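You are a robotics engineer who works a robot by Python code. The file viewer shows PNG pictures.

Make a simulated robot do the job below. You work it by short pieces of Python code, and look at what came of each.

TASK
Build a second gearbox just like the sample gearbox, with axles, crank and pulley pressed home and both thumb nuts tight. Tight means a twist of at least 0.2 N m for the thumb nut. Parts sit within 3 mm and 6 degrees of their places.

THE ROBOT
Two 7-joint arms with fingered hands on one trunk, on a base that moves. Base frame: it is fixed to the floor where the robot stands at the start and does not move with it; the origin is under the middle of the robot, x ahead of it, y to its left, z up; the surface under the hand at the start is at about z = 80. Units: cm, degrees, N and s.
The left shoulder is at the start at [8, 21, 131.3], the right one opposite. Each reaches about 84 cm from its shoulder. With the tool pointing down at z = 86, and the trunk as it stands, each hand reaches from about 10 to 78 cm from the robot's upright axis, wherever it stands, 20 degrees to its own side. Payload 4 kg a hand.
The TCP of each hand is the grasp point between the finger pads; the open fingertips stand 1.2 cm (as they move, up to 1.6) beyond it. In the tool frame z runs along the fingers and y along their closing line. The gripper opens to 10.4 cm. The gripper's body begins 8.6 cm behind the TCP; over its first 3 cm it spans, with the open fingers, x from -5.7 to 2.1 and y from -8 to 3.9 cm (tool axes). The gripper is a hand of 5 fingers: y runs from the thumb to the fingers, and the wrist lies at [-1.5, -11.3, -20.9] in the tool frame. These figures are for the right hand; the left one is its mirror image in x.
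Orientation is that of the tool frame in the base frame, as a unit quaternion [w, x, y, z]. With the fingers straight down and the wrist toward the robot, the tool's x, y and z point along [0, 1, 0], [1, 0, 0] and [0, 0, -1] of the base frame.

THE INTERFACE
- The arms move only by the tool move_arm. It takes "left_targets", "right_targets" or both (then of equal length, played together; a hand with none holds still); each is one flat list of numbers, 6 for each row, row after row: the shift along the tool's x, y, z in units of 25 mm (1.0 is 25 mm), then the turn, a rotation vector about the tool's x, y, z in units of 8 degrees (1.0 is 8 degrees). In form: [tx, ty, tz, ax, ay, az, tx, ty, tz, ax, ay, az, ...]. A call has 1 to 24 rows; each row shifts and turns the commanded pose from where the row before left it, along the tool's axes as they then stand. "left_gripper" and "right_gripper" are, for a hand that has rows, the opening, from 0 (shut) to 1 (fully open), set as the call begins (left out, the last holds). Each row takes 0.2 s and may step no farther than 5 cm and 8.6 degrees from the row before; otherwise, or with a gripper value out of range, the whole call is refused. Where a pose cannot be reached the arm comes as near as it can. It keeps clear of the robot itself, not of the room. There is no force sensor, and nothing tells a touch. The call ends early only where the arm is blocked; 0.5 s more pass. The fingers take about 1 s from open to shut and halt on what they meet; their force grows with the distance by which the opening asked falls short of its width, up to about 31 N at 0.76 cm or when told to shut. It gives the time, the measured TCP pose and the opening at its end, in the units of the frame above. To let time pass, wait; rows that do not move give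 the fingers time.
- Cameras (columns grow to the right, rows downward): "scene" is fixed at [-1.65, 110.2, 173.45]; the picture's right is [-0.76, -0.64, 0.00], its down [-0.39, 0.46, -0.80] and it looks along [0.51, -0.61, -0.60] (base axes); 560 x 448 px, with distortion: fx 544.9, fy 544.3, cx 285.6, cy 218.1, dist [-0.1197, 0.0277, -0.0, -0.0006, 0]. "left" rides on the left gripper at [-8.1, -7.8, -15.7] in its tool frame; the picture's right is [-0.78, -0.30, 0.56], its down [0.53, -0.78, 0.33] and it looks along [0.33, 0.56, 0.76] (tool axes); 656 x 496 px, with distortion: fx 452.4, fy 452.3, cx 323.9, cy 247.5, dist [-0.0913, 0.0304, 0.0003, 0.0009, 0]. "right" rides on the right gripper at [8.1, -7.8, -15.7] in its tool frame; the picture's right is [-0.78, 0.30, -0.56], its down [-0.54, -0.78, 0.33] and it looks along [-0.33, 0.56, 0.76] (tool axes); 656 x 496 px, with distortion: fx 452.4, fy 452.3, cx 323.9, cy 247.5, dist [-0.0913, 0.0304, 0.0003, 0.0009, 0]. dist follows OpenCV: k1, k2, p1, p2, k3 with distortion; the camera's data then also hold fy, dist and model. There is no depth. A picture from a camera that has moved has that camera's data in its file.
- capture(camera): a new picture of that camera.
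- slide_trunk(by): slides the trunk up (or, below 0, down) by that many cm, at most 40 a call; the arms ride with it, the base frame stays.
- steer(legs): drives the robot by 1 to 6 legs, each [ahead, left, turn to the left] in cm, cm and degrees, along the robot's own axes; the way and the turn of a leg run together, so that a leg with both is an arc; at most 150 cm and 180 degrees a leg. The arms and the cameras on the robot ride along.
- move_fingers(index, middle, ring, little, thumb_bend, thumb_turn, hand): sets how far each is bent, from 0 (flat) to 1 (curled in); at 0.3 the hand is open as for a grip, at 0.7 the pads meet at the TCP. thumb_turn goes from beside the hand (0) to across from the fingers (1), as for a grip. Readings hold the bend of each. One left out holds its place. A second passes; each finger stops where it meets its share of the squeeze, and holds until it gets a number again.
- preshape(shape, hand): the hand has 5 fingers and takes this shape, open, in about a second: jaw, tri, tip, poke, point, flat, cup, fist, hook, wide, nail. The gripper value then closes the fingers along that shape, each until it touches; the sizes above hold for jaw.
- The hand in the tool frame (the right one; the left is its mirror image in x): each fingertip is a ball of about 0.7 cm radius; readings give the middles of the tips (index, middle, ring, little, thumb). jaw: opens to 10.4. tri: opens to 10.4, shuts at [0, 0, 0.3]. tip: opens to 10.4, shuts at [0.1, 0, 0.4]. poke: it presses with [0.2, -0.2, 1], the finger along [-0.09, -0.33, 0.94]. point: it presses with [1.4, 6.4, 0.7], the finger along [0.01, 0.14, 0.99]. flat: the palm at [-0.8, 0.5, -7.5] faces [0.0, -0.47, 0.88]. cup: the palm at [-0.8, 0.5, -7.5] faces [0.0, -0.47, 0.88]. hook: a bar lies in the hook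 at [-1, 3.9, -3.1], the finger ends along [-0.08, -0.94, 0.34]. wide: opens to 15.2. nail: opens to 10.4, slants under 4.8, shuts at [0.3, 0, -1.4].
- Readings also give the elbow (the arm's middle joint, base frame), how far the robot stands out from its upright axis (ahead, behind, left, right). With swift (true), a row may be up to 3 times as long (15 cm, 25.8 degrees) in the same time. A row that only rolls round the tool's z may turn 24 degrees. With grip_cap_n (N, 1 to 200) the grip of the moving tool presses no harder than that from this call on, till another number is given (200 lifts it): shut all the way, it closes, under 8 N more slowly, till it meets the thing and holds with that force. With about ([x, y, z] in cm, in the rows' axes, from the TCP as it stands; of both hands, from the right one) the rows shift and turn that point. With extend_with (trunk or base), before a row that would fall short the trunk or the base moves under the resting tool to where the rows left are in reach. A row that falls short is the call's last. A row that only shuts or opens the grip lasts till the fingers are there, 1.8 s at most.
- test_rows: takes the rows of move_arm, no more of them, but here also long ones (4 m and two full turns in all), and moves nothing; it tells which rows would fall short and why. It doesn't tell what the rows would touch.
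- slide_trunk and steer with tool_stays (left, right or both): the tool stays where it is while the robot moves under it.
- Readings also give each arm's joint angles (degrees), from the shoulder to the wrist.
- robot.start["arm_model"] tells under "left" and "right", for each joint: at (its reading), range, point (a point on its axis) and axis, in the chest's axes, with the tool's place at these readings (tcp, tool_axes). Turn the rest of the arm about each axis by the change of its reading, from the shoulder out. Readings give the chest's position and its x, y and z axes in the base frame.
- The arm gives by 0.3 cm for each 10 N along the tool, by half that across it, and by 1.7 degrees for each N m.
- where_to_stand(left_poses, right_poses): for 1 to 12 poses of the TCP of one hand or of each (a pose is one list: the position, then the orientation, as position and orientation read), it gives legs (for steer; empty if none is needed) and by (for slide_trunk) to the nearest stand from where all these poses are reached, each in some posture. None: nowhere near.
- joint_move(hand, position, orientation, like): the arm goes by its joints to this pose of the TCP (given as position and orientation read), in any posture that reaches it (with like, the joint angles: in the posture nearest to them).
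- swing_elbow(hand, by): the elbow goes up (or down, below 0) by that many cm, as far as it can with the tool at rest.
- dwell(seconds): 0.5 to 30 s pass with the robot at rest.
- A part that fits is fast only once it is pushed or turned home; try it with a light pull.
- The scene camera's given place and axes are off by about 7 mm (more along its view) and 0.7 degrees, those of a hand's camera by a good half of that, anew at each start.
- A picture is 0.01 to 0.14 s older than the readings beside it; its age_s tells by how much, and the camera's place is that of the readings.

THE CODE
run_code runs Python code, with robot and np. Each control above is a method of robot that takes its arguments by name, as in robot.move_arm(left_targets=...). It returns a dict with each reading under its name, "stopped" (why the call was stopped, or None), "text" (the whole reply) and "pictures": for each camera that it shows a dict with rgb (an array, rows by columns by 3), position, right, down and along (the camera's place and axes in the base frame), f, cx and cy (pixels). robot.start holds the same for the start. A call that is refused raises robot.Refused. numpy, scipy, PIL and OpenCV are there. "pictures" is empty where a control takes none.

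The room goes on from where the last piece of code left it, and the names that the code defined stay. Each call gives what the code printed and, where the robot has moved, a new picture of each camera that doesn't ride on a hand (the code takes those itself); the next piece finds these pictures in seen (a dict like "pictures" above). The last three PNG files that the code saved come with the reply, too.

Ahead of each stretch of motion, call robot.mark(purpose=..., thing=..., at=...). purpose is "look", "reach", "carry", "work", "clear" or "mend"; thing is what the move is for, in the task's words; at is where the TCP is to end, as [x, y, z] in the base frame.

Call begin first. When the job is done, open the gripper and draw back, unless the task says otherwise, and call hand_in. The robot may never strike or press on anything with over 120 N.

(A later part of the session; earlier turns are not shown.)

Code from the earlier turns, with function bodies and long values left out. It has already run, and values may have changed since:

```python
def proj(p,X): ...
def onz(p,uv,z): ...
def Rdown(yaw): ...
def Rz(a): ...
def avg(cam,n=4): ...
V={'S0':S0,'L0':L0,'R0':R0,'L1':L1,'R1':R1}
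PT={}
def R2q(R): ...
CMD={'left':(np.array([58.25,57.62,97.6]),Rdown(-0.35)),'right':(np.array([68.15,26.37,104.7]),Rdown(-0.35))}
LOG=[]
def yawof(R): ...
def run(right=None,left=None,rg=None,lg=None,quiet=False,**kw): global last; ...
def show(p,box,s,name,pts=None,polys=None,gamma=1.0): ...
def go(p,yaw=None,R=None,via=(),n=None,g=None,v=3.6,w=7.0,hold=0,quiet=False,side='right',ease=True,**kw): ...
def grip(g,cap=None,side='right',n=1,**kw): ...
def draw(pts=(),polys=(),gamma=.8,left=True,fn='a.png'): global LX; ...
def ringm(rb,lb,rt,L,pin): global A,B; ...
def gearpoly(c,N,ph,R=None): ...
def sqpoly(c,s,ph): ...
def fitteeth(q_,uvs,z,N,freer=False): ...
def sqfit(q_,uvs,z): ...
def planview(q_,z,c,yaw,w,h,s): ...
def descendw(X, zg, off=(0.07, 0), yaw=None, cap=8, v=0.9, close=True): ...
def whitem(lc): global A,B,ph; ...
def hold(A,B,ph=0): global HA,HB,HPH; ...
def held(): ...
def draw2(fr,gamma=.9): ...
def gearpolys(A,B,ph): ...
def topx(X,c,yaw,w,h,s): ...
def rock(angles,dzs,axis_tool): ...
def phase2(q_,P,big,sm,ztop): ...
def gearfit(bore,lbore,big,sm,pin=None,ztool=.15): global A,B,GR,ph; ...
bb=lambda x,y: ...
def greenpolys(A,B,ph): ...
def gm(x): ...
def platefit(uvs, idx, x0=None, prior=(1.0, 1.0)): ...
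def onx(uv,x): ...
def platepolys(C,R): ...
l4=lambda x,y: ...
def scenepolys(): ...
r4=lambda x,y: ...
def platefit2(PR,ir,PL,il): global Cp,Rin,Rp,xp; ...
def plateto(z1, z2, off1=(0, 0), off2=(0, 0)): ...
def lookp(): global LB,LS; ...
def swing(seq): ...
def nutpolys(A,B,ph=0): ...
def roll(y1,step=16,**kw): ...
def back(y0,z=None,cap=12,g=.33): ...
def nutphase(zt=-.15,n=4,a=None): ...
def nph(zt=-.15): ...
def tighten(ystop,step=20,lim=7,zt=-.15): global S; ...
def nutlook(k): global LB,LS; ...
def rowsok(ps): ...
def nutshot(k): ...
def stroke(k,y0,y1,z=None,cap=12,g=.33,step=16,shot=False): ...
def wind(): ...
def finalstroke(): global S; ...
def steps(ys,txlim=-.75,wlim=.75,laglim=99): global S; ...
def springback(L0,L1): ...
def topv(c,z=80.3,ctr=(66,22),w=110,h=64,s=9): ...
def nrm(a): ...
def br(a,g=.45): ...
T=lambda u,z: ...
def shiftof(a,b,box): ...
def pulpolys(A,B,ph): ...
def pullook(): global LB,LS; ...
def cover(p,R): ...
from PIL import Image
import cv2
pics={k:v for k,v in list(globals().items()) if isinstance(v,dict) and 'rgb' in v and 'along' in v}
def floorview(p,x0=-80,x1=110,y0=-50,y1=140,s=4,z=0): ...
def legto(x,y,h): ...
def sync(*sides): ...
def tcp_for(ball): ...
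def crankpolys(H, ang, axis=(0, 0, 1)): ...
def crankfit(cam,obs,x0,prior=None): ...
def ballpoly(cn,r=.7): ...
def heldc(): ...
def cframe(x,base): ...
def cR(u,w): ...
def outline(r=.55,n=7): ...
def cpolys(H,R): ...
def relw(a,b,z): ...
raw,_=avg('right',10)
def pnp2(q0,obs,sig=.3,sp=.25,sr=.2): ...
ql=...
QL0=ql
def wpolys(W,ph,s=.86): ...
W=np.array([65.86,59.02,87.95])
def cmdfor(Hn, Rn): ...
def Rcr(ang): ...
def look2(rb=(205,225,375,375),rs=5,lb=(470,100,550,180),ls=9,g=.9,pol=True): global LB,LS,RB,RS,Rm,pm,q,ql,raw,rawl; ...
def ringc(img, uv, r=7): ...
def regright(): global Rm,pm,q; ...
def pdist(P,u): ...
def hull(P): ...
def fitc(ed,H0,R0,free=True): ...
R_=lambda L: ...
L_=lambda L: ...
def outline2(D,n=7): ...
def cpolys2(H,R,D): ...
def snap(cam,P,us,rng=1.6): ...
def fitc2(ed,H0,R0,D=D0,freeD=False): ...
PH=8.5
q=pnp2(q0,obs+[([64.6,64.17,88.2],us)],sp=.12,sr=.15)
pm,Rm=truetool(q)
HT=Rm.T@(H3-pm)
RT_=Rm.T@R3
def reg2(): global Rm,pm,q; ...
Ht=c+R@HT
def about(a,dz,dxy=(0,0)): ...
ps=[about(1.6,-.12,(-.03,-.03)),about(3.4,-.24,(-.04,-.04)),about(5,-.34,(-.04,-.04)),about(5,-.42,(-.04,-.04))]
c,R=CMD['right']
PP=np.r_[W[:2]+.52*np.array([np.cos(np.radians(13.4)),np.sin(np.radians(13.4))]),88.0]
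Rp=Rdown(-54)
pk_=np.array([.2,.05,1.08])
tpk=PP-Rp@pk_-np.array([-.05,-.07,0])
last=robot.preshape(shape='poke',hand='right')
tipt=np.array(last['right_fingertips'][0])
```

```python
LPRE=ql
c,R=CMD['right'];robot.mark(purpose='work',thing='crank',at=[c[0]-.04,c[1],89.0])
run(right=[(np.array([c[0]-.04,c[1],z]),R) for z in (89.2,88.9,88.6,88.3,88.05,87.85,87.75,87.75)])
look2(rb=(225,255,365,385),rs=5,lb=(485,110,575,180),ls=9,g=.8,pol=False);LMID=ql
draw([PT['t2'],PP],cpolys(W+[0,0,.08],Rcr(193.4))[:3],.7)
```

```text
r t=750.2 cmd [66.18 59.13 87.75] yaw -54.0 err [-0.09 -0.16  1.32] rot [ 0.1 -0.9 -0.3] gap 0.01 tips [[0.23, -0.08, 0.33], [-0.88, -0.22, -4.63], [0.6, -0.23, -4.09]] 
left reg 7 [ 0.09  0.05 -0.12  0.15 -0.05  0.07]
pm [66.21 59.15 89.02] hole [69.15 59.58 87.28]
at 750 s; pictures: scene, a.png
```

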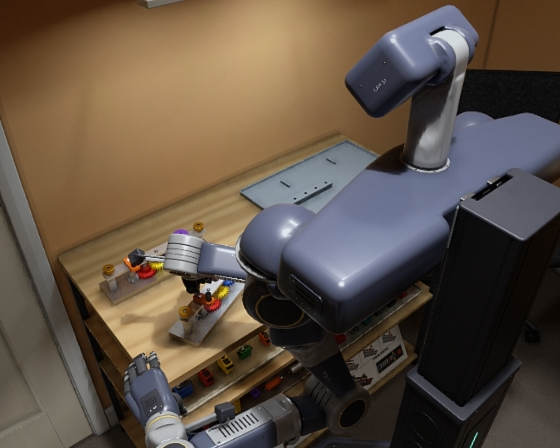

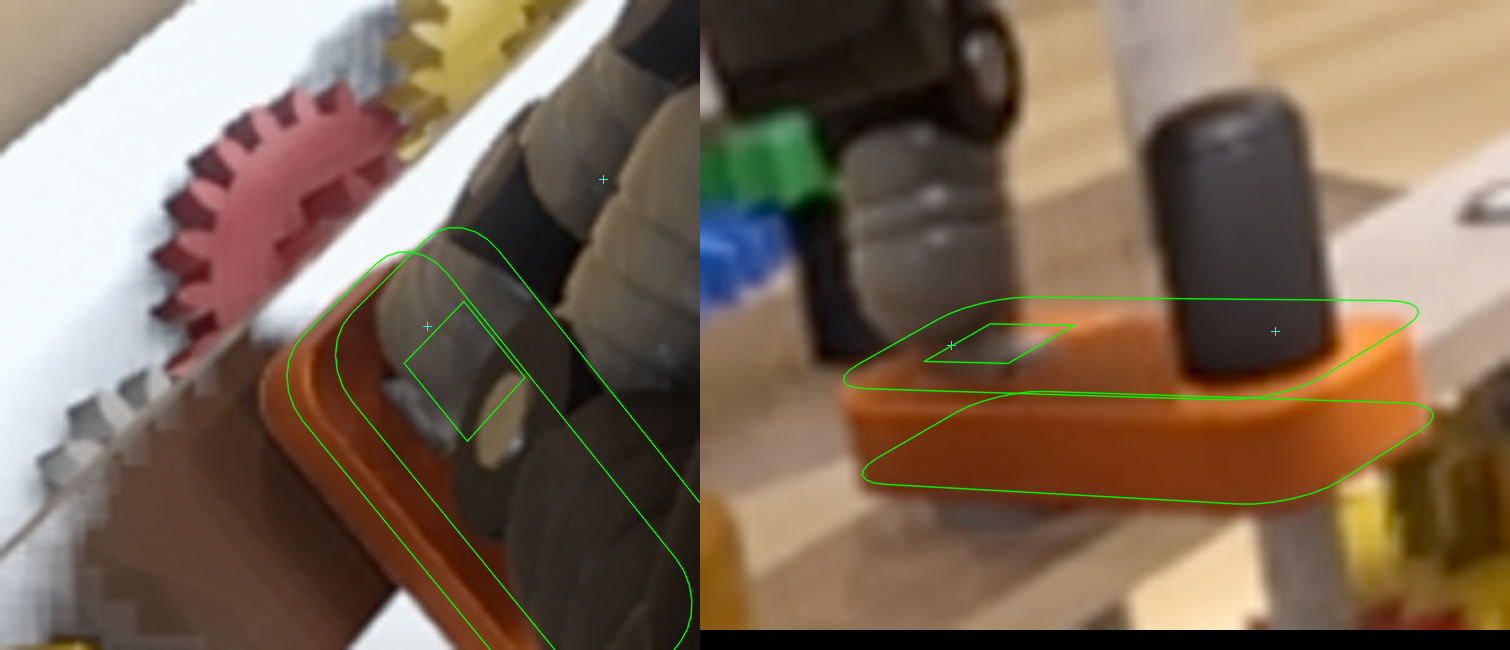

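```python
c,R=CMD['right'];KN=np.r_[W[:2]+2.68*np.array([np.cos(np.radians(193.4)),np.sin(np.radians(193.4))]),89.9]
hp=np.r_[KN[:2]+[.05,.05],93.0];robot.mark(purpose='reach',thing='crank',at=hp.tolist())
run(right=[(c+[0,0,.7],R),(c+[0,0,1.8],R),(c+[0,0,3.4],R),(np.r_[c[:2]+.25*(hp-c)[:2],92.5],R),(np.r_[c[:2]+.7*(hp-c)[:2],93.0],R),(hp,R)])
last=robot.preshape(shape='tip',hand='right');print(last['right_fingertips'])
look2(rb=(190,250,320,390),rs=6,lb=(492,115,582,180),ls=10,g=.8,pol=False);reg2()
draw([PT['t2']],[],.8)
Image.fromarray(raw['rgb']).save('b.png')
```

```text
r t=751.9 cmd [63.3  58.45 93.  ] yaw -54.0 err [-0.   -0.09 -0.05] rot [-0.   0.1  0. ] gap 0.01 tips [[0.18, 0.0, 0.37], [-0.88, -0.22, -4.63], [0.6, -0.23, -4.09]] 
[[0.03, 5.61, 0.2], [-0.88, -0.22, -4.63], [-2.47, -0.75, -5.59], [-3.66, -0.86, -6.24], [0.0, -5.73, 0.15]]
left reg 7 [-0.02  0.03  0.    0.06  0.03 -0.03]
pm [63.3  58.5  93.05] hole [66.2  58.94 91.25]
pnp [ 0.04 -0.16  0.1   0.04  0.04  0.04] [[-0.1, -0.0], [-0.0, 0.0], [0.1, 0.0], [0.0, -0.0]]
pm [63.44 58.35 93.06] hole-W [ 0.48 -0.24  3.31]
at 753 s; pictures: scene, a.png, b.png
```

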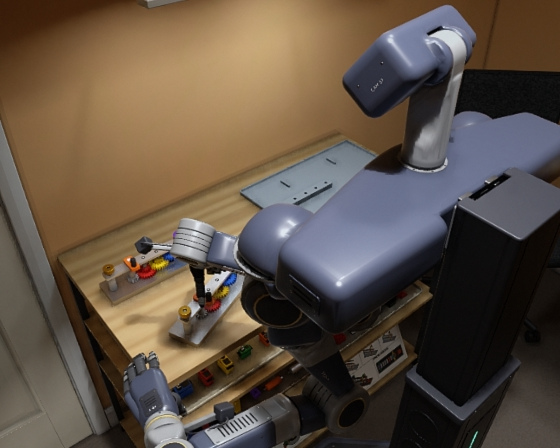

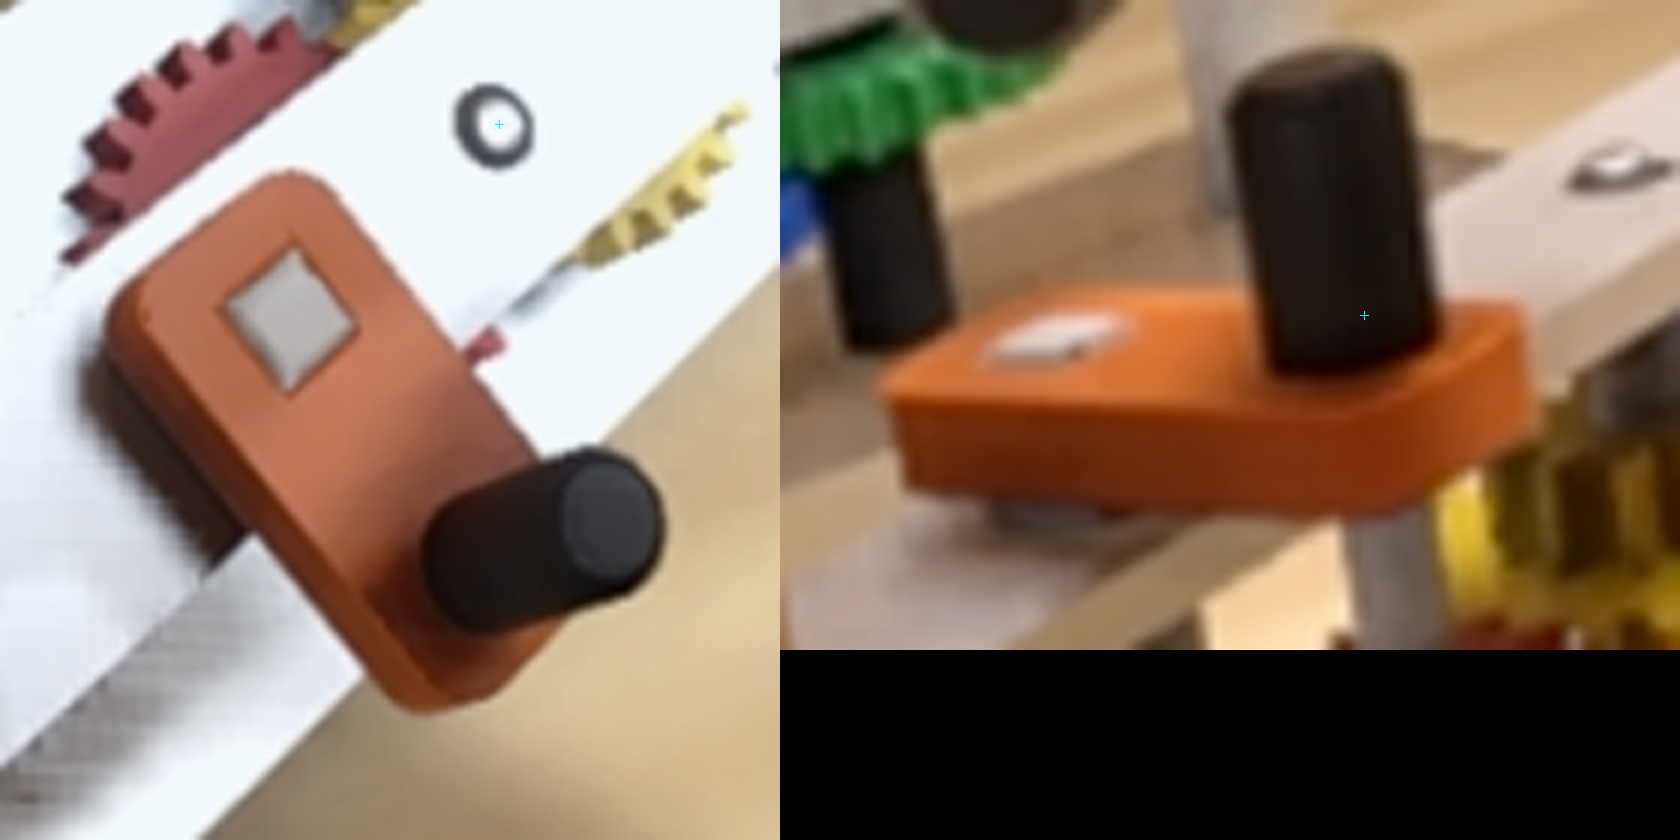

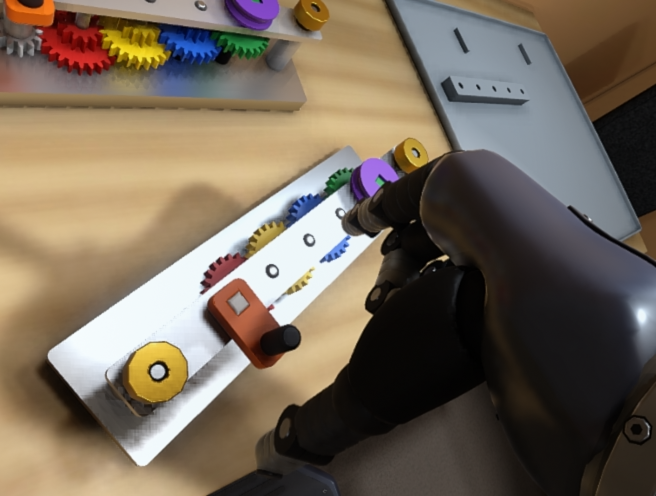

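```python
A,B,C,D=[np.array(a) for a in ((217,308),(297,243),(363,327),(287,398))]
ed=[(q,2,R_([a+(b-a)*t for a,b in ((A,B),(B,C),(C,D),(D,A)) for t in (.25,.75)]),.4),
(q,'sil',R_([(160,418),(270,560),(350,667),(200,224),(160,260),(360,228),(440,330),(520,432),(103,325),(290,168),(425,715),(520,665)]),.35),
(q,0,R_([(180,365),(260,470),(340,575)]),.6),
(ql,'sil',L_([(930,497),(1200,513),(1330,516),(1450,482),(1510,445),(885,410),(902,475),(1527,330),(1537,400),(980,325),(1150,290)]),.3),
(ql,0,L_([(930,405),(1100,410),(1300,415),(1430,377),(1490,338)]),.5),(ql,'hc',L_([(1060,343)]),.6)]
H4,R4=fitc(ed,W.copy(),Rcr(193.4))
# the sample's crank, drawn at the same height
sa=np.degrees(np.arctan2(*(np.array(PT['SnutR'])-PT['SnutL'])[[1,0]]));oa=np.degrees(np.arctan2(*(np.array(PT['s2'])-PT['s1'])[[1,0]]));print(sa,oa)
HS=np.r_[np.array(PT['Scr'])[:2],H4[2]];angS=np.degrees(np.arctan2(R4[1,0],R4[0,0]))-oa+sa
im1=show(ql,(365,115,415,160),12,None,None,[proj(ql,x) for x in cpolys(HS,Rcr(angS))],gamma=.8)
im2=show(ql,(495,110,575,170),9,None,None,[proj(ql,x) for x in cpolys(H4,R4)],gamma=.8)
Image.fromarray(np.hstack([im1,im2])).save('a.png')
best=sorted([(np.linalg.norm(np.array(v['position'])-HS),k) for k,v in pics.items() if 20<proj(v,HS)[0][0]<630 and 20<proj(v,HS)[0][1]<470 and (HS-v['position'])@np.array(v['along'])>0])[:6];print(best, list(V.keys()))
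```

```text
fit [-0.04  0.03 -0.02 -0.73  0.53 -1.07  0.22  0.14] sd [0.01 0.01 0.01 0.85 0.47 0.46 0.13 0.16] rms 1.21
H [65.82 59.05 87.93] ang 192.3 axis [0.009, 0.013, 1.0] hole bottom - W [-0.05  0.02 -0.92]
-100.13022209481095 -76.53385297424941
[(np.float64(36.01421206399612), 'QR'), (np.float64(37.048295731813326), 'L0'), (np.float64(37.23698499638047), 'L1'), (np.float64(37.50164042180582), 'QS'), (np.float64(39.07711444713377), 'QT3'), (np.float64(59.17281203917907), 'L_')] ['S0', 'L0', 'R0', 'L1', 'R1', 'L2', 'R2', 'L3', 'R3', 'R4', 'R5', 'R6', 'R7', 'R8', 'R9']
at 753 s; pictures: a.png
```

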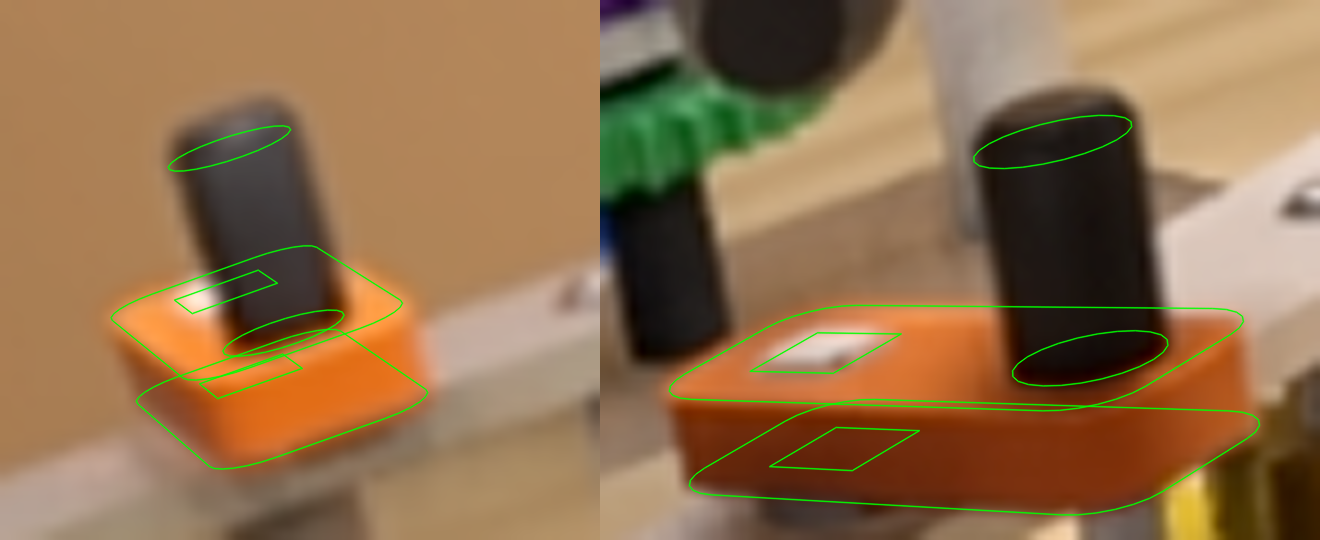

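```python
L_A=ql
KN=np.r_[H4[:2]+2.68*np.array([np.cos(np.radians(192.8)),np.sin(np.radians(192.8))]),89.2]
c,R=CMD['right'];p=c+(np.r_[KN[:2],89.6]-Rm@[.05,0,0]-pm);print(p)
robot.mark(purpose='reach',thing='crank',at=p.tolist())
run(right=[(c+(p-c)*[min(1,2*f),min(1,2*f),f],R) for f in (.1,.3,.55,.8,.95,1)],rg=.27,grip_cap_n=8)
robot.mark(purpose='work',thing='crank',at=(p+[0,0,.4]).tolist())
grip(0,cap=8,n=2)
look2(rb=(215,230,365,380),rs=5,lb=(492,115,582,240),ls=6,g=.8,pol=False);L_B=ql
draw([PT['t2']],cpolys(H4,R4)[:3],.8)
```

```text
[63.03 58.53 89.54]
r t=754.5 cmd [63.03 58.53 89.54] yaw -54.0 err [-0.09 -0.28 -0.08] rot [-0.   0.1  0. ] gap 2.96 tips [[0.01, 1.98, 0.38], [-0.89, -0.39, -4.81], [0.01, -2.19, 0.23]] 
r t=756.4 cmd [63.03 58.53 89.54] yaw -54.0 err [-0.07 -0.29 -0.09] rot [-0.1  0.1 -0.1] gap 0.81 tips [[0.1, 0.93, 0.36], [-0.88, -0.29, -5.36], [-0.04, -1.32, 0.27]] 
left reg 8 [-0.02  0.02 -0.02  0.04  0.03 -0.  ]
pm [62.96 58.46 89.65] hole [65.86 58.9  87.86]
at 756 s; pictures: scene, a.png
```

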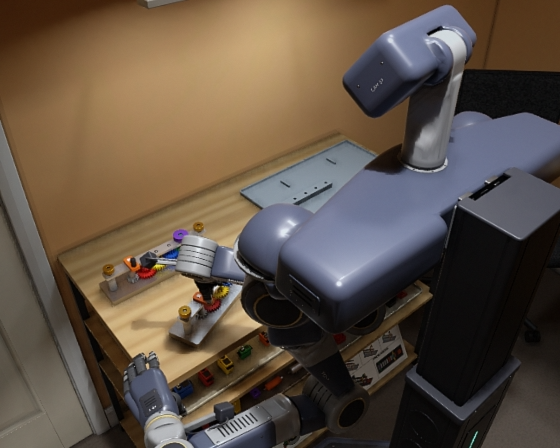

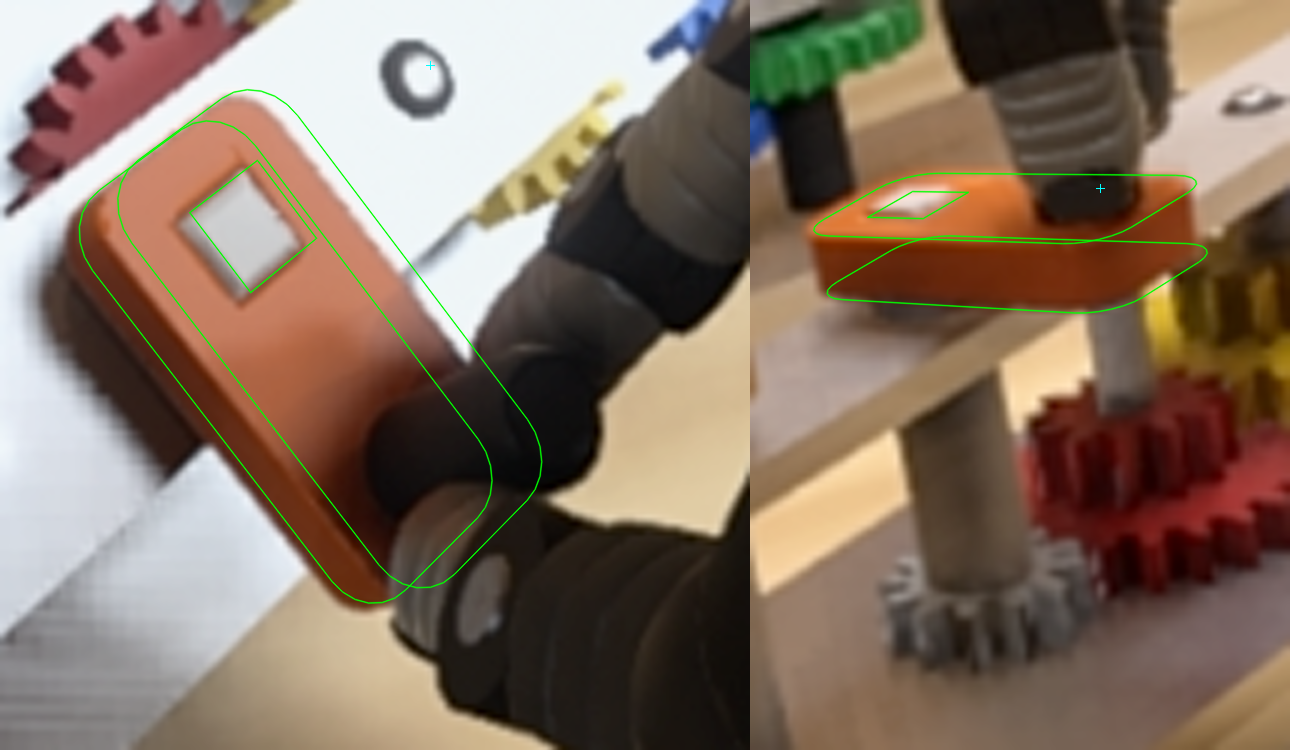

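```python
c,R=CMD['right'];run(right=[(c+[0,0,z],R) for z in (.15,.3,.42)])
look2(rb=(215,230,365,380),rs=5,lb=(492,115,582,240),ls=6,g=.8,pol=False);L_C=ql
draw([PT['t2']],cpolys(H4,R4)[:3],.8)
```

```text
r t=757.3 cmd [63.03 58.53 89.96] yaw -54.0 err [-0.03 -0.13 -0.04] rot [-0.   0.1 -0.1] gap 0.83 tips [[0.1, 0.93, 0.36], [-0.94, -0.22, -5.79], [0.1, -1.24, 0.28]] 
left reg 7 [-0.04  0.02 -0.01  0.04  0.05 -0.  ]
pm [62.95 58.5  89.9 ] hole [65.85 58.93 88.11]
at 757 s; pictures: scene, a.png
```

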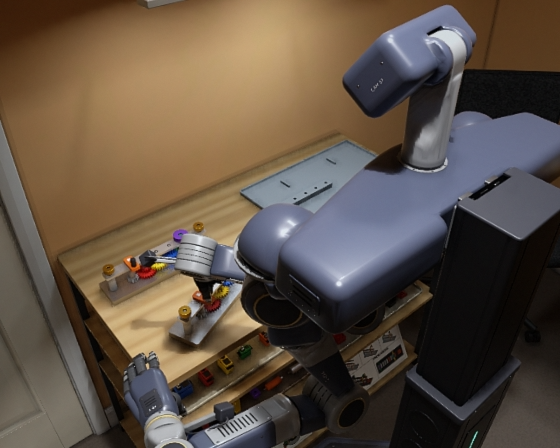

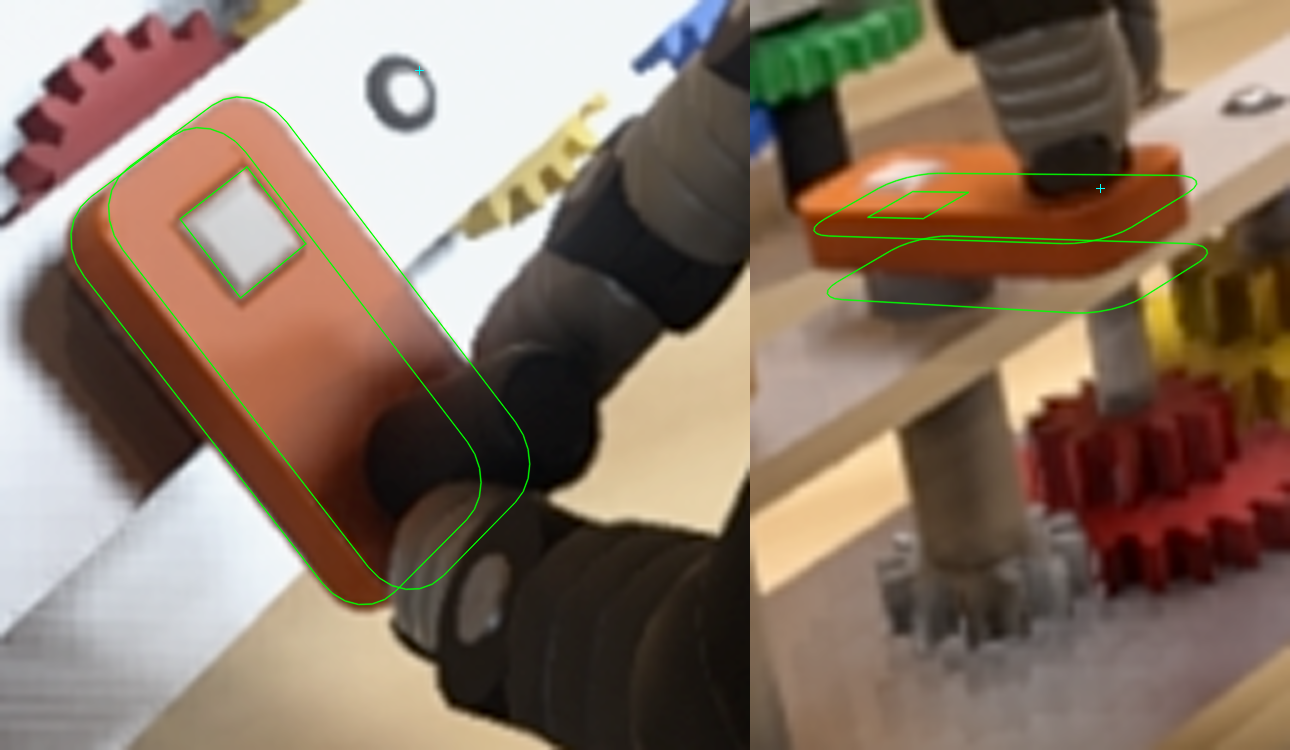

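```python
run(right=[(c+[.01,-.03,.25],R),(c+[.02,-.07,.05],R),(c+[.02,-.07,-.08],R)])
c,R=CMD['right'];pe=np.array([55.,50.,99.]);robot.mark(purpose='clear',thing='crank',at=pe.tolist())
run(right=[(c,R)]*2,rg=.32,quiet=True)
run(right=[(c+[0,0,.8],R),(c+[0,0,2.4],R),(c+[-.3,-.3,4.4],R)],quiet=True)
go(pe,yaw=-25,g=1.0,v=3.,w=6.)
look2(rb=(0,60,420,330),rs=3,lb=(325,60,656,300),ls=4,g=.9,pol=False)
Image.fromarray(raw['rgb']).resize((1312,992),Image.BICUBIC).save('a.png')
show(ql,(325,60,656,300),4,'b.png')
```

```text
r t=758.4 cmd [63.05 58.46 89.46] yaw -54.0 err [-0.15 -0.07  0.12] rot [-0.1  0.1 -0.1] gap 0.83 tips [[0.1, 0.93, 0.36], [-0.94, -0.22, -5.79], [0.1, -1.24, 0.28]] 
r t=762.8 cmd [55. 50. 99.] yaw -25.0 err [-0.15 -0.14  0.14] rot [ 0.  -0.3  0.3] gap 9.68 tips [[0.07, 5.67, 0.33], [-0.91, -0.46, -4.74], [-0.03, -5.9, 0.17]] 
left reg 12 [ 0.01  0.   -0.03  0.03 -0.01  0.01]
pm [54.8  50.05 99.11] hole [57.13 51.84 97.33]
at 764 s; pictures: scene, a.png, b.png
```

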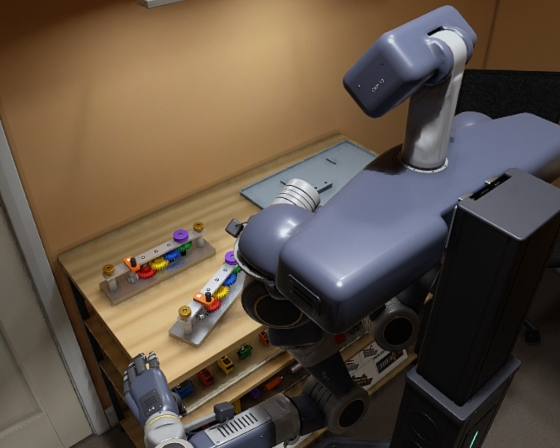

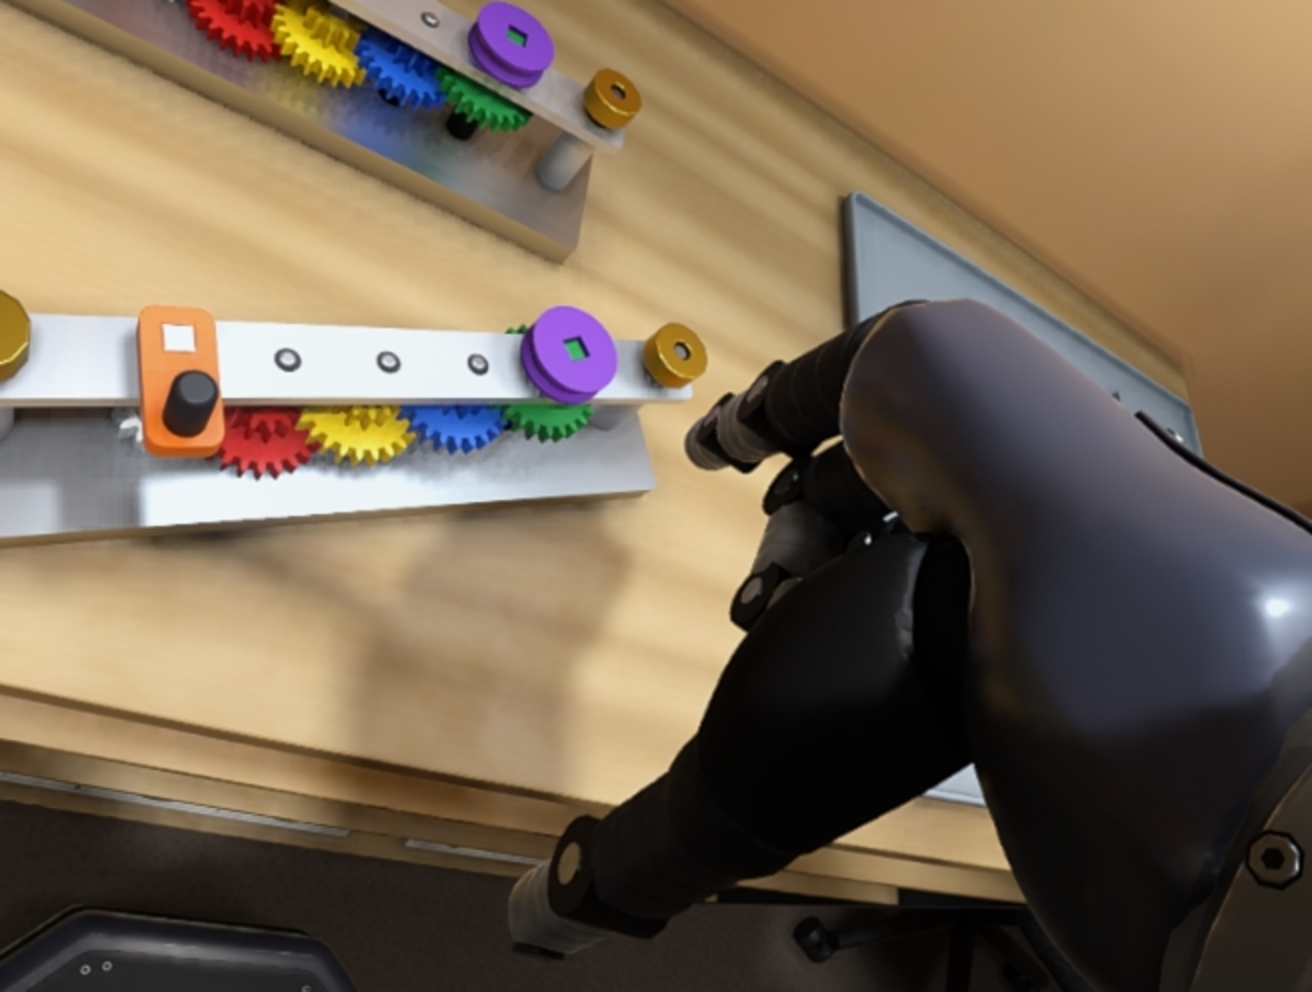

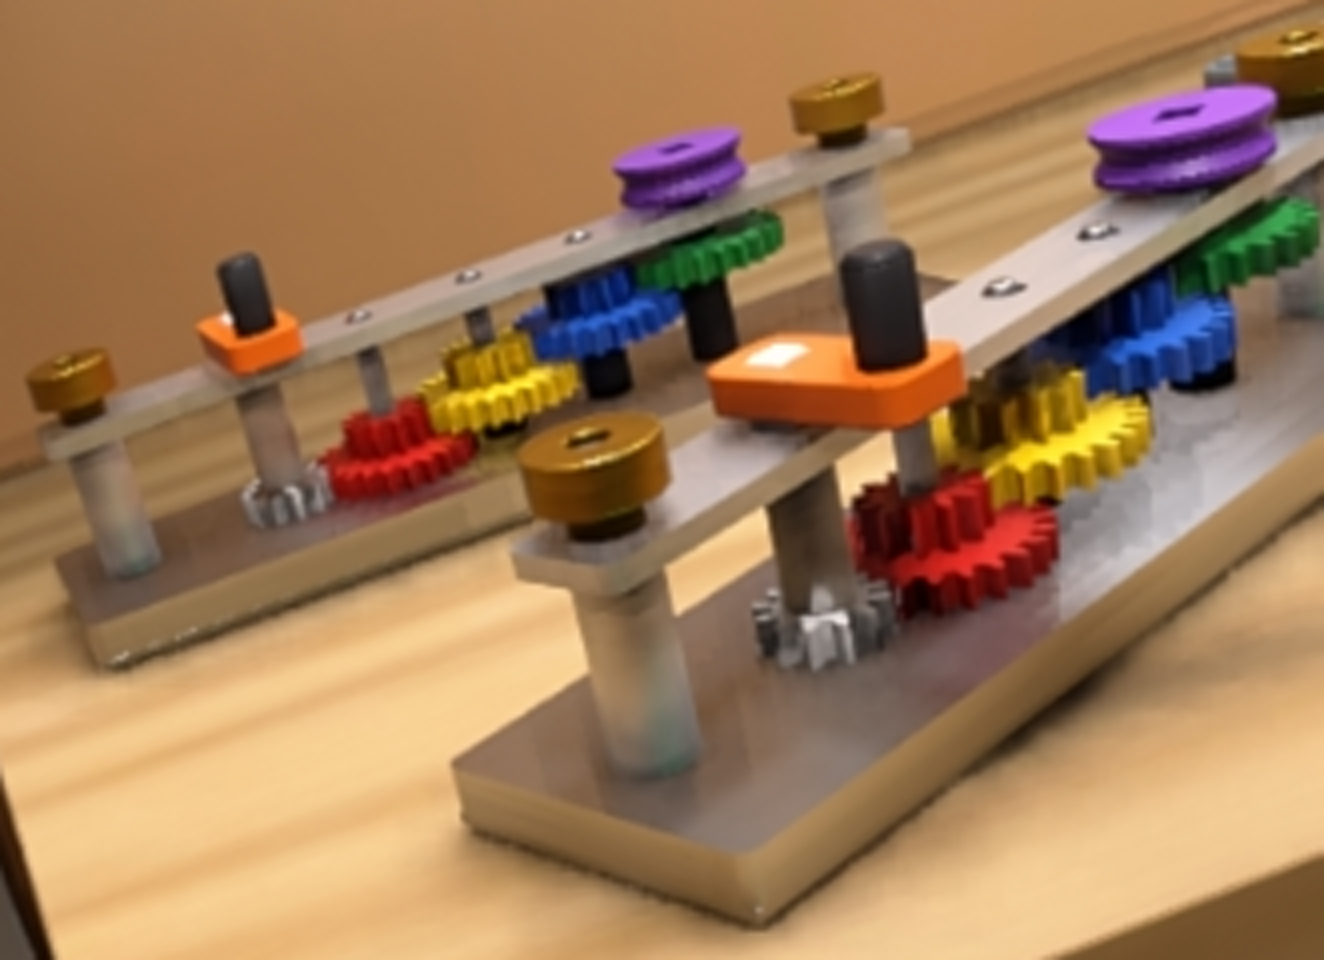

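```python
def shift(a,b,x,y,r=9):
    gr=lambda p:p['rgb'].astype(np.float32)
    T=gr(a)[y-r:y+r+1,x-r:x+r+1];S=gr(b)[y-r-5:y+r+6,x-r-5:x+r+6]
    m=cv2.matchTemplate(cv2.resize(S,None,fx=6,fy=6,interpolation=cv2.INTER_CUBIC),cv2.resize(T,None,fx=6,fy=6,interpolation=cv2.INTER_CUBIC),cv2.TM_CCOEFF_NORMED)
    _,mx,_,(i,j)=cv2.minMaxLoc(m);return round((i-30)/6,2),round((j-30)/6,2),round(mx,2)
for nm,a,(x,y) in (('nut s1',L_A,(466,182)),('crank end',L_A,(508,156)),('pinion',QL0,(530,218)),('nut s1',QL0,(466,182)),('pulley',QL0,(605,98)),('red',QL0,(572,205))): print(nm,shift(a,ql,x,y))
q0,obs=regright();q=pnp2(q0,obs,sp=.15,sr=.15)
a_=onz(q,(178/2-.25,338/2-.25),87.95);b_=onz(q,(198/2-.25,390/2-.25),89.95);print(a_,b_,np.degrees(np.arctan2(*(b_-a_)[[1,0]]))%360)
S9,_=avg('scene',4);s0=robot.start['pictures']['scene']['rgb']
Image.fromarray(np.hstack([s0,S9['rgb']])).resize((1680,672),Image.BICUBIC).save('a.png')
print(last['right_position'],last['left_position'],last['right_finger_gap'])
```

```text
nut s1 (-0.17, 0.17, 0.96)
crank end (-1.0, 0.33, 0.91)
pinion (-0.33, 0.0, 0.76)
nut s1 (-0.17, 0.17, 0.99)
pulley (-0.33, 0.17, 0.99)
red (-0.5, 0.17, 0.99)
pnp [ 0.18 -0.06 -0.06  0.14  0.11 -0.07] [[-0.1, 0.5], [0.0, -0.1], [0.1, -0.3]]
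[65.9  59.06 87.95] [63.26 58.45 89.95] 193.04688220168515
[54.85, 49.86, 99.14] [52.53, 79.65, 89.21] 9.68
at 766 s; pictures: a.png
```

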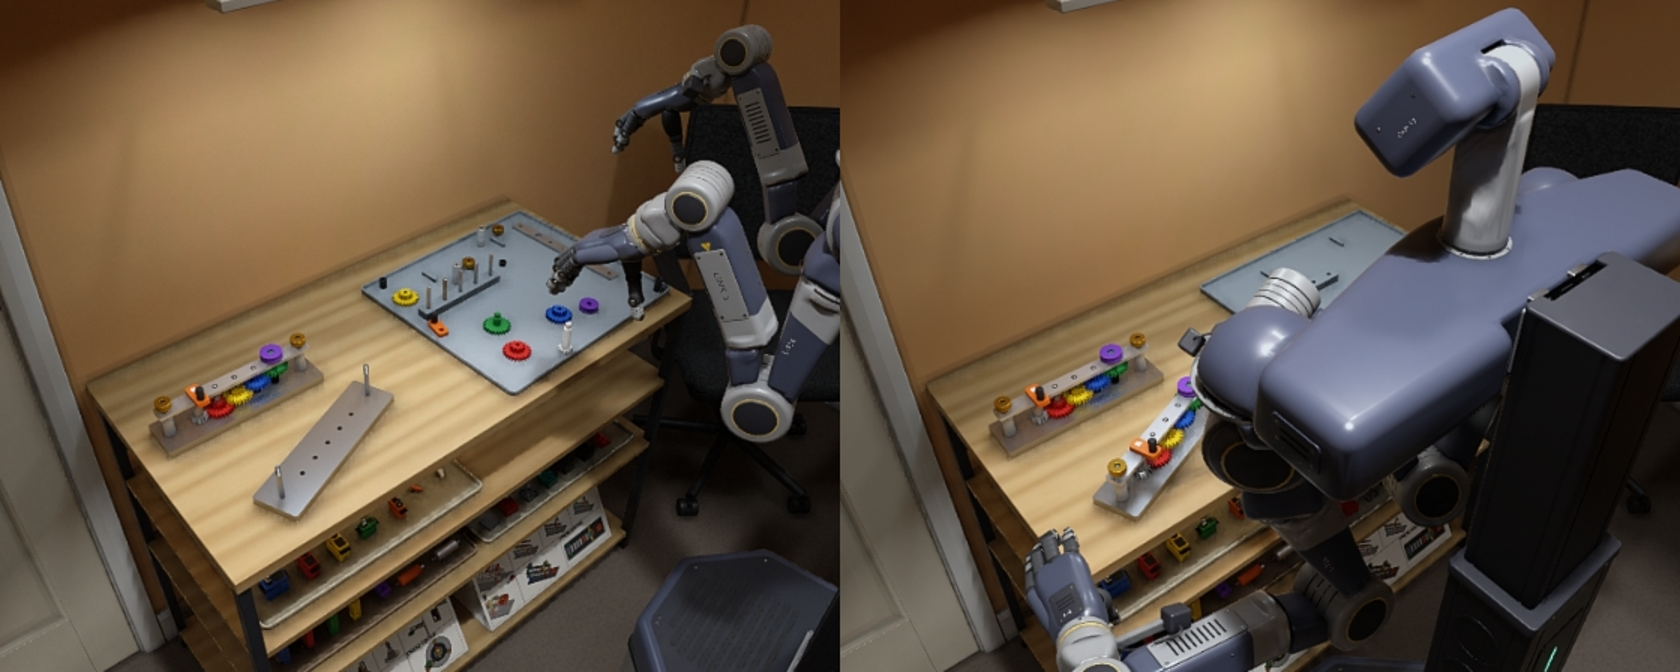

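Request:
hand_in()

```text
Handed in.
```

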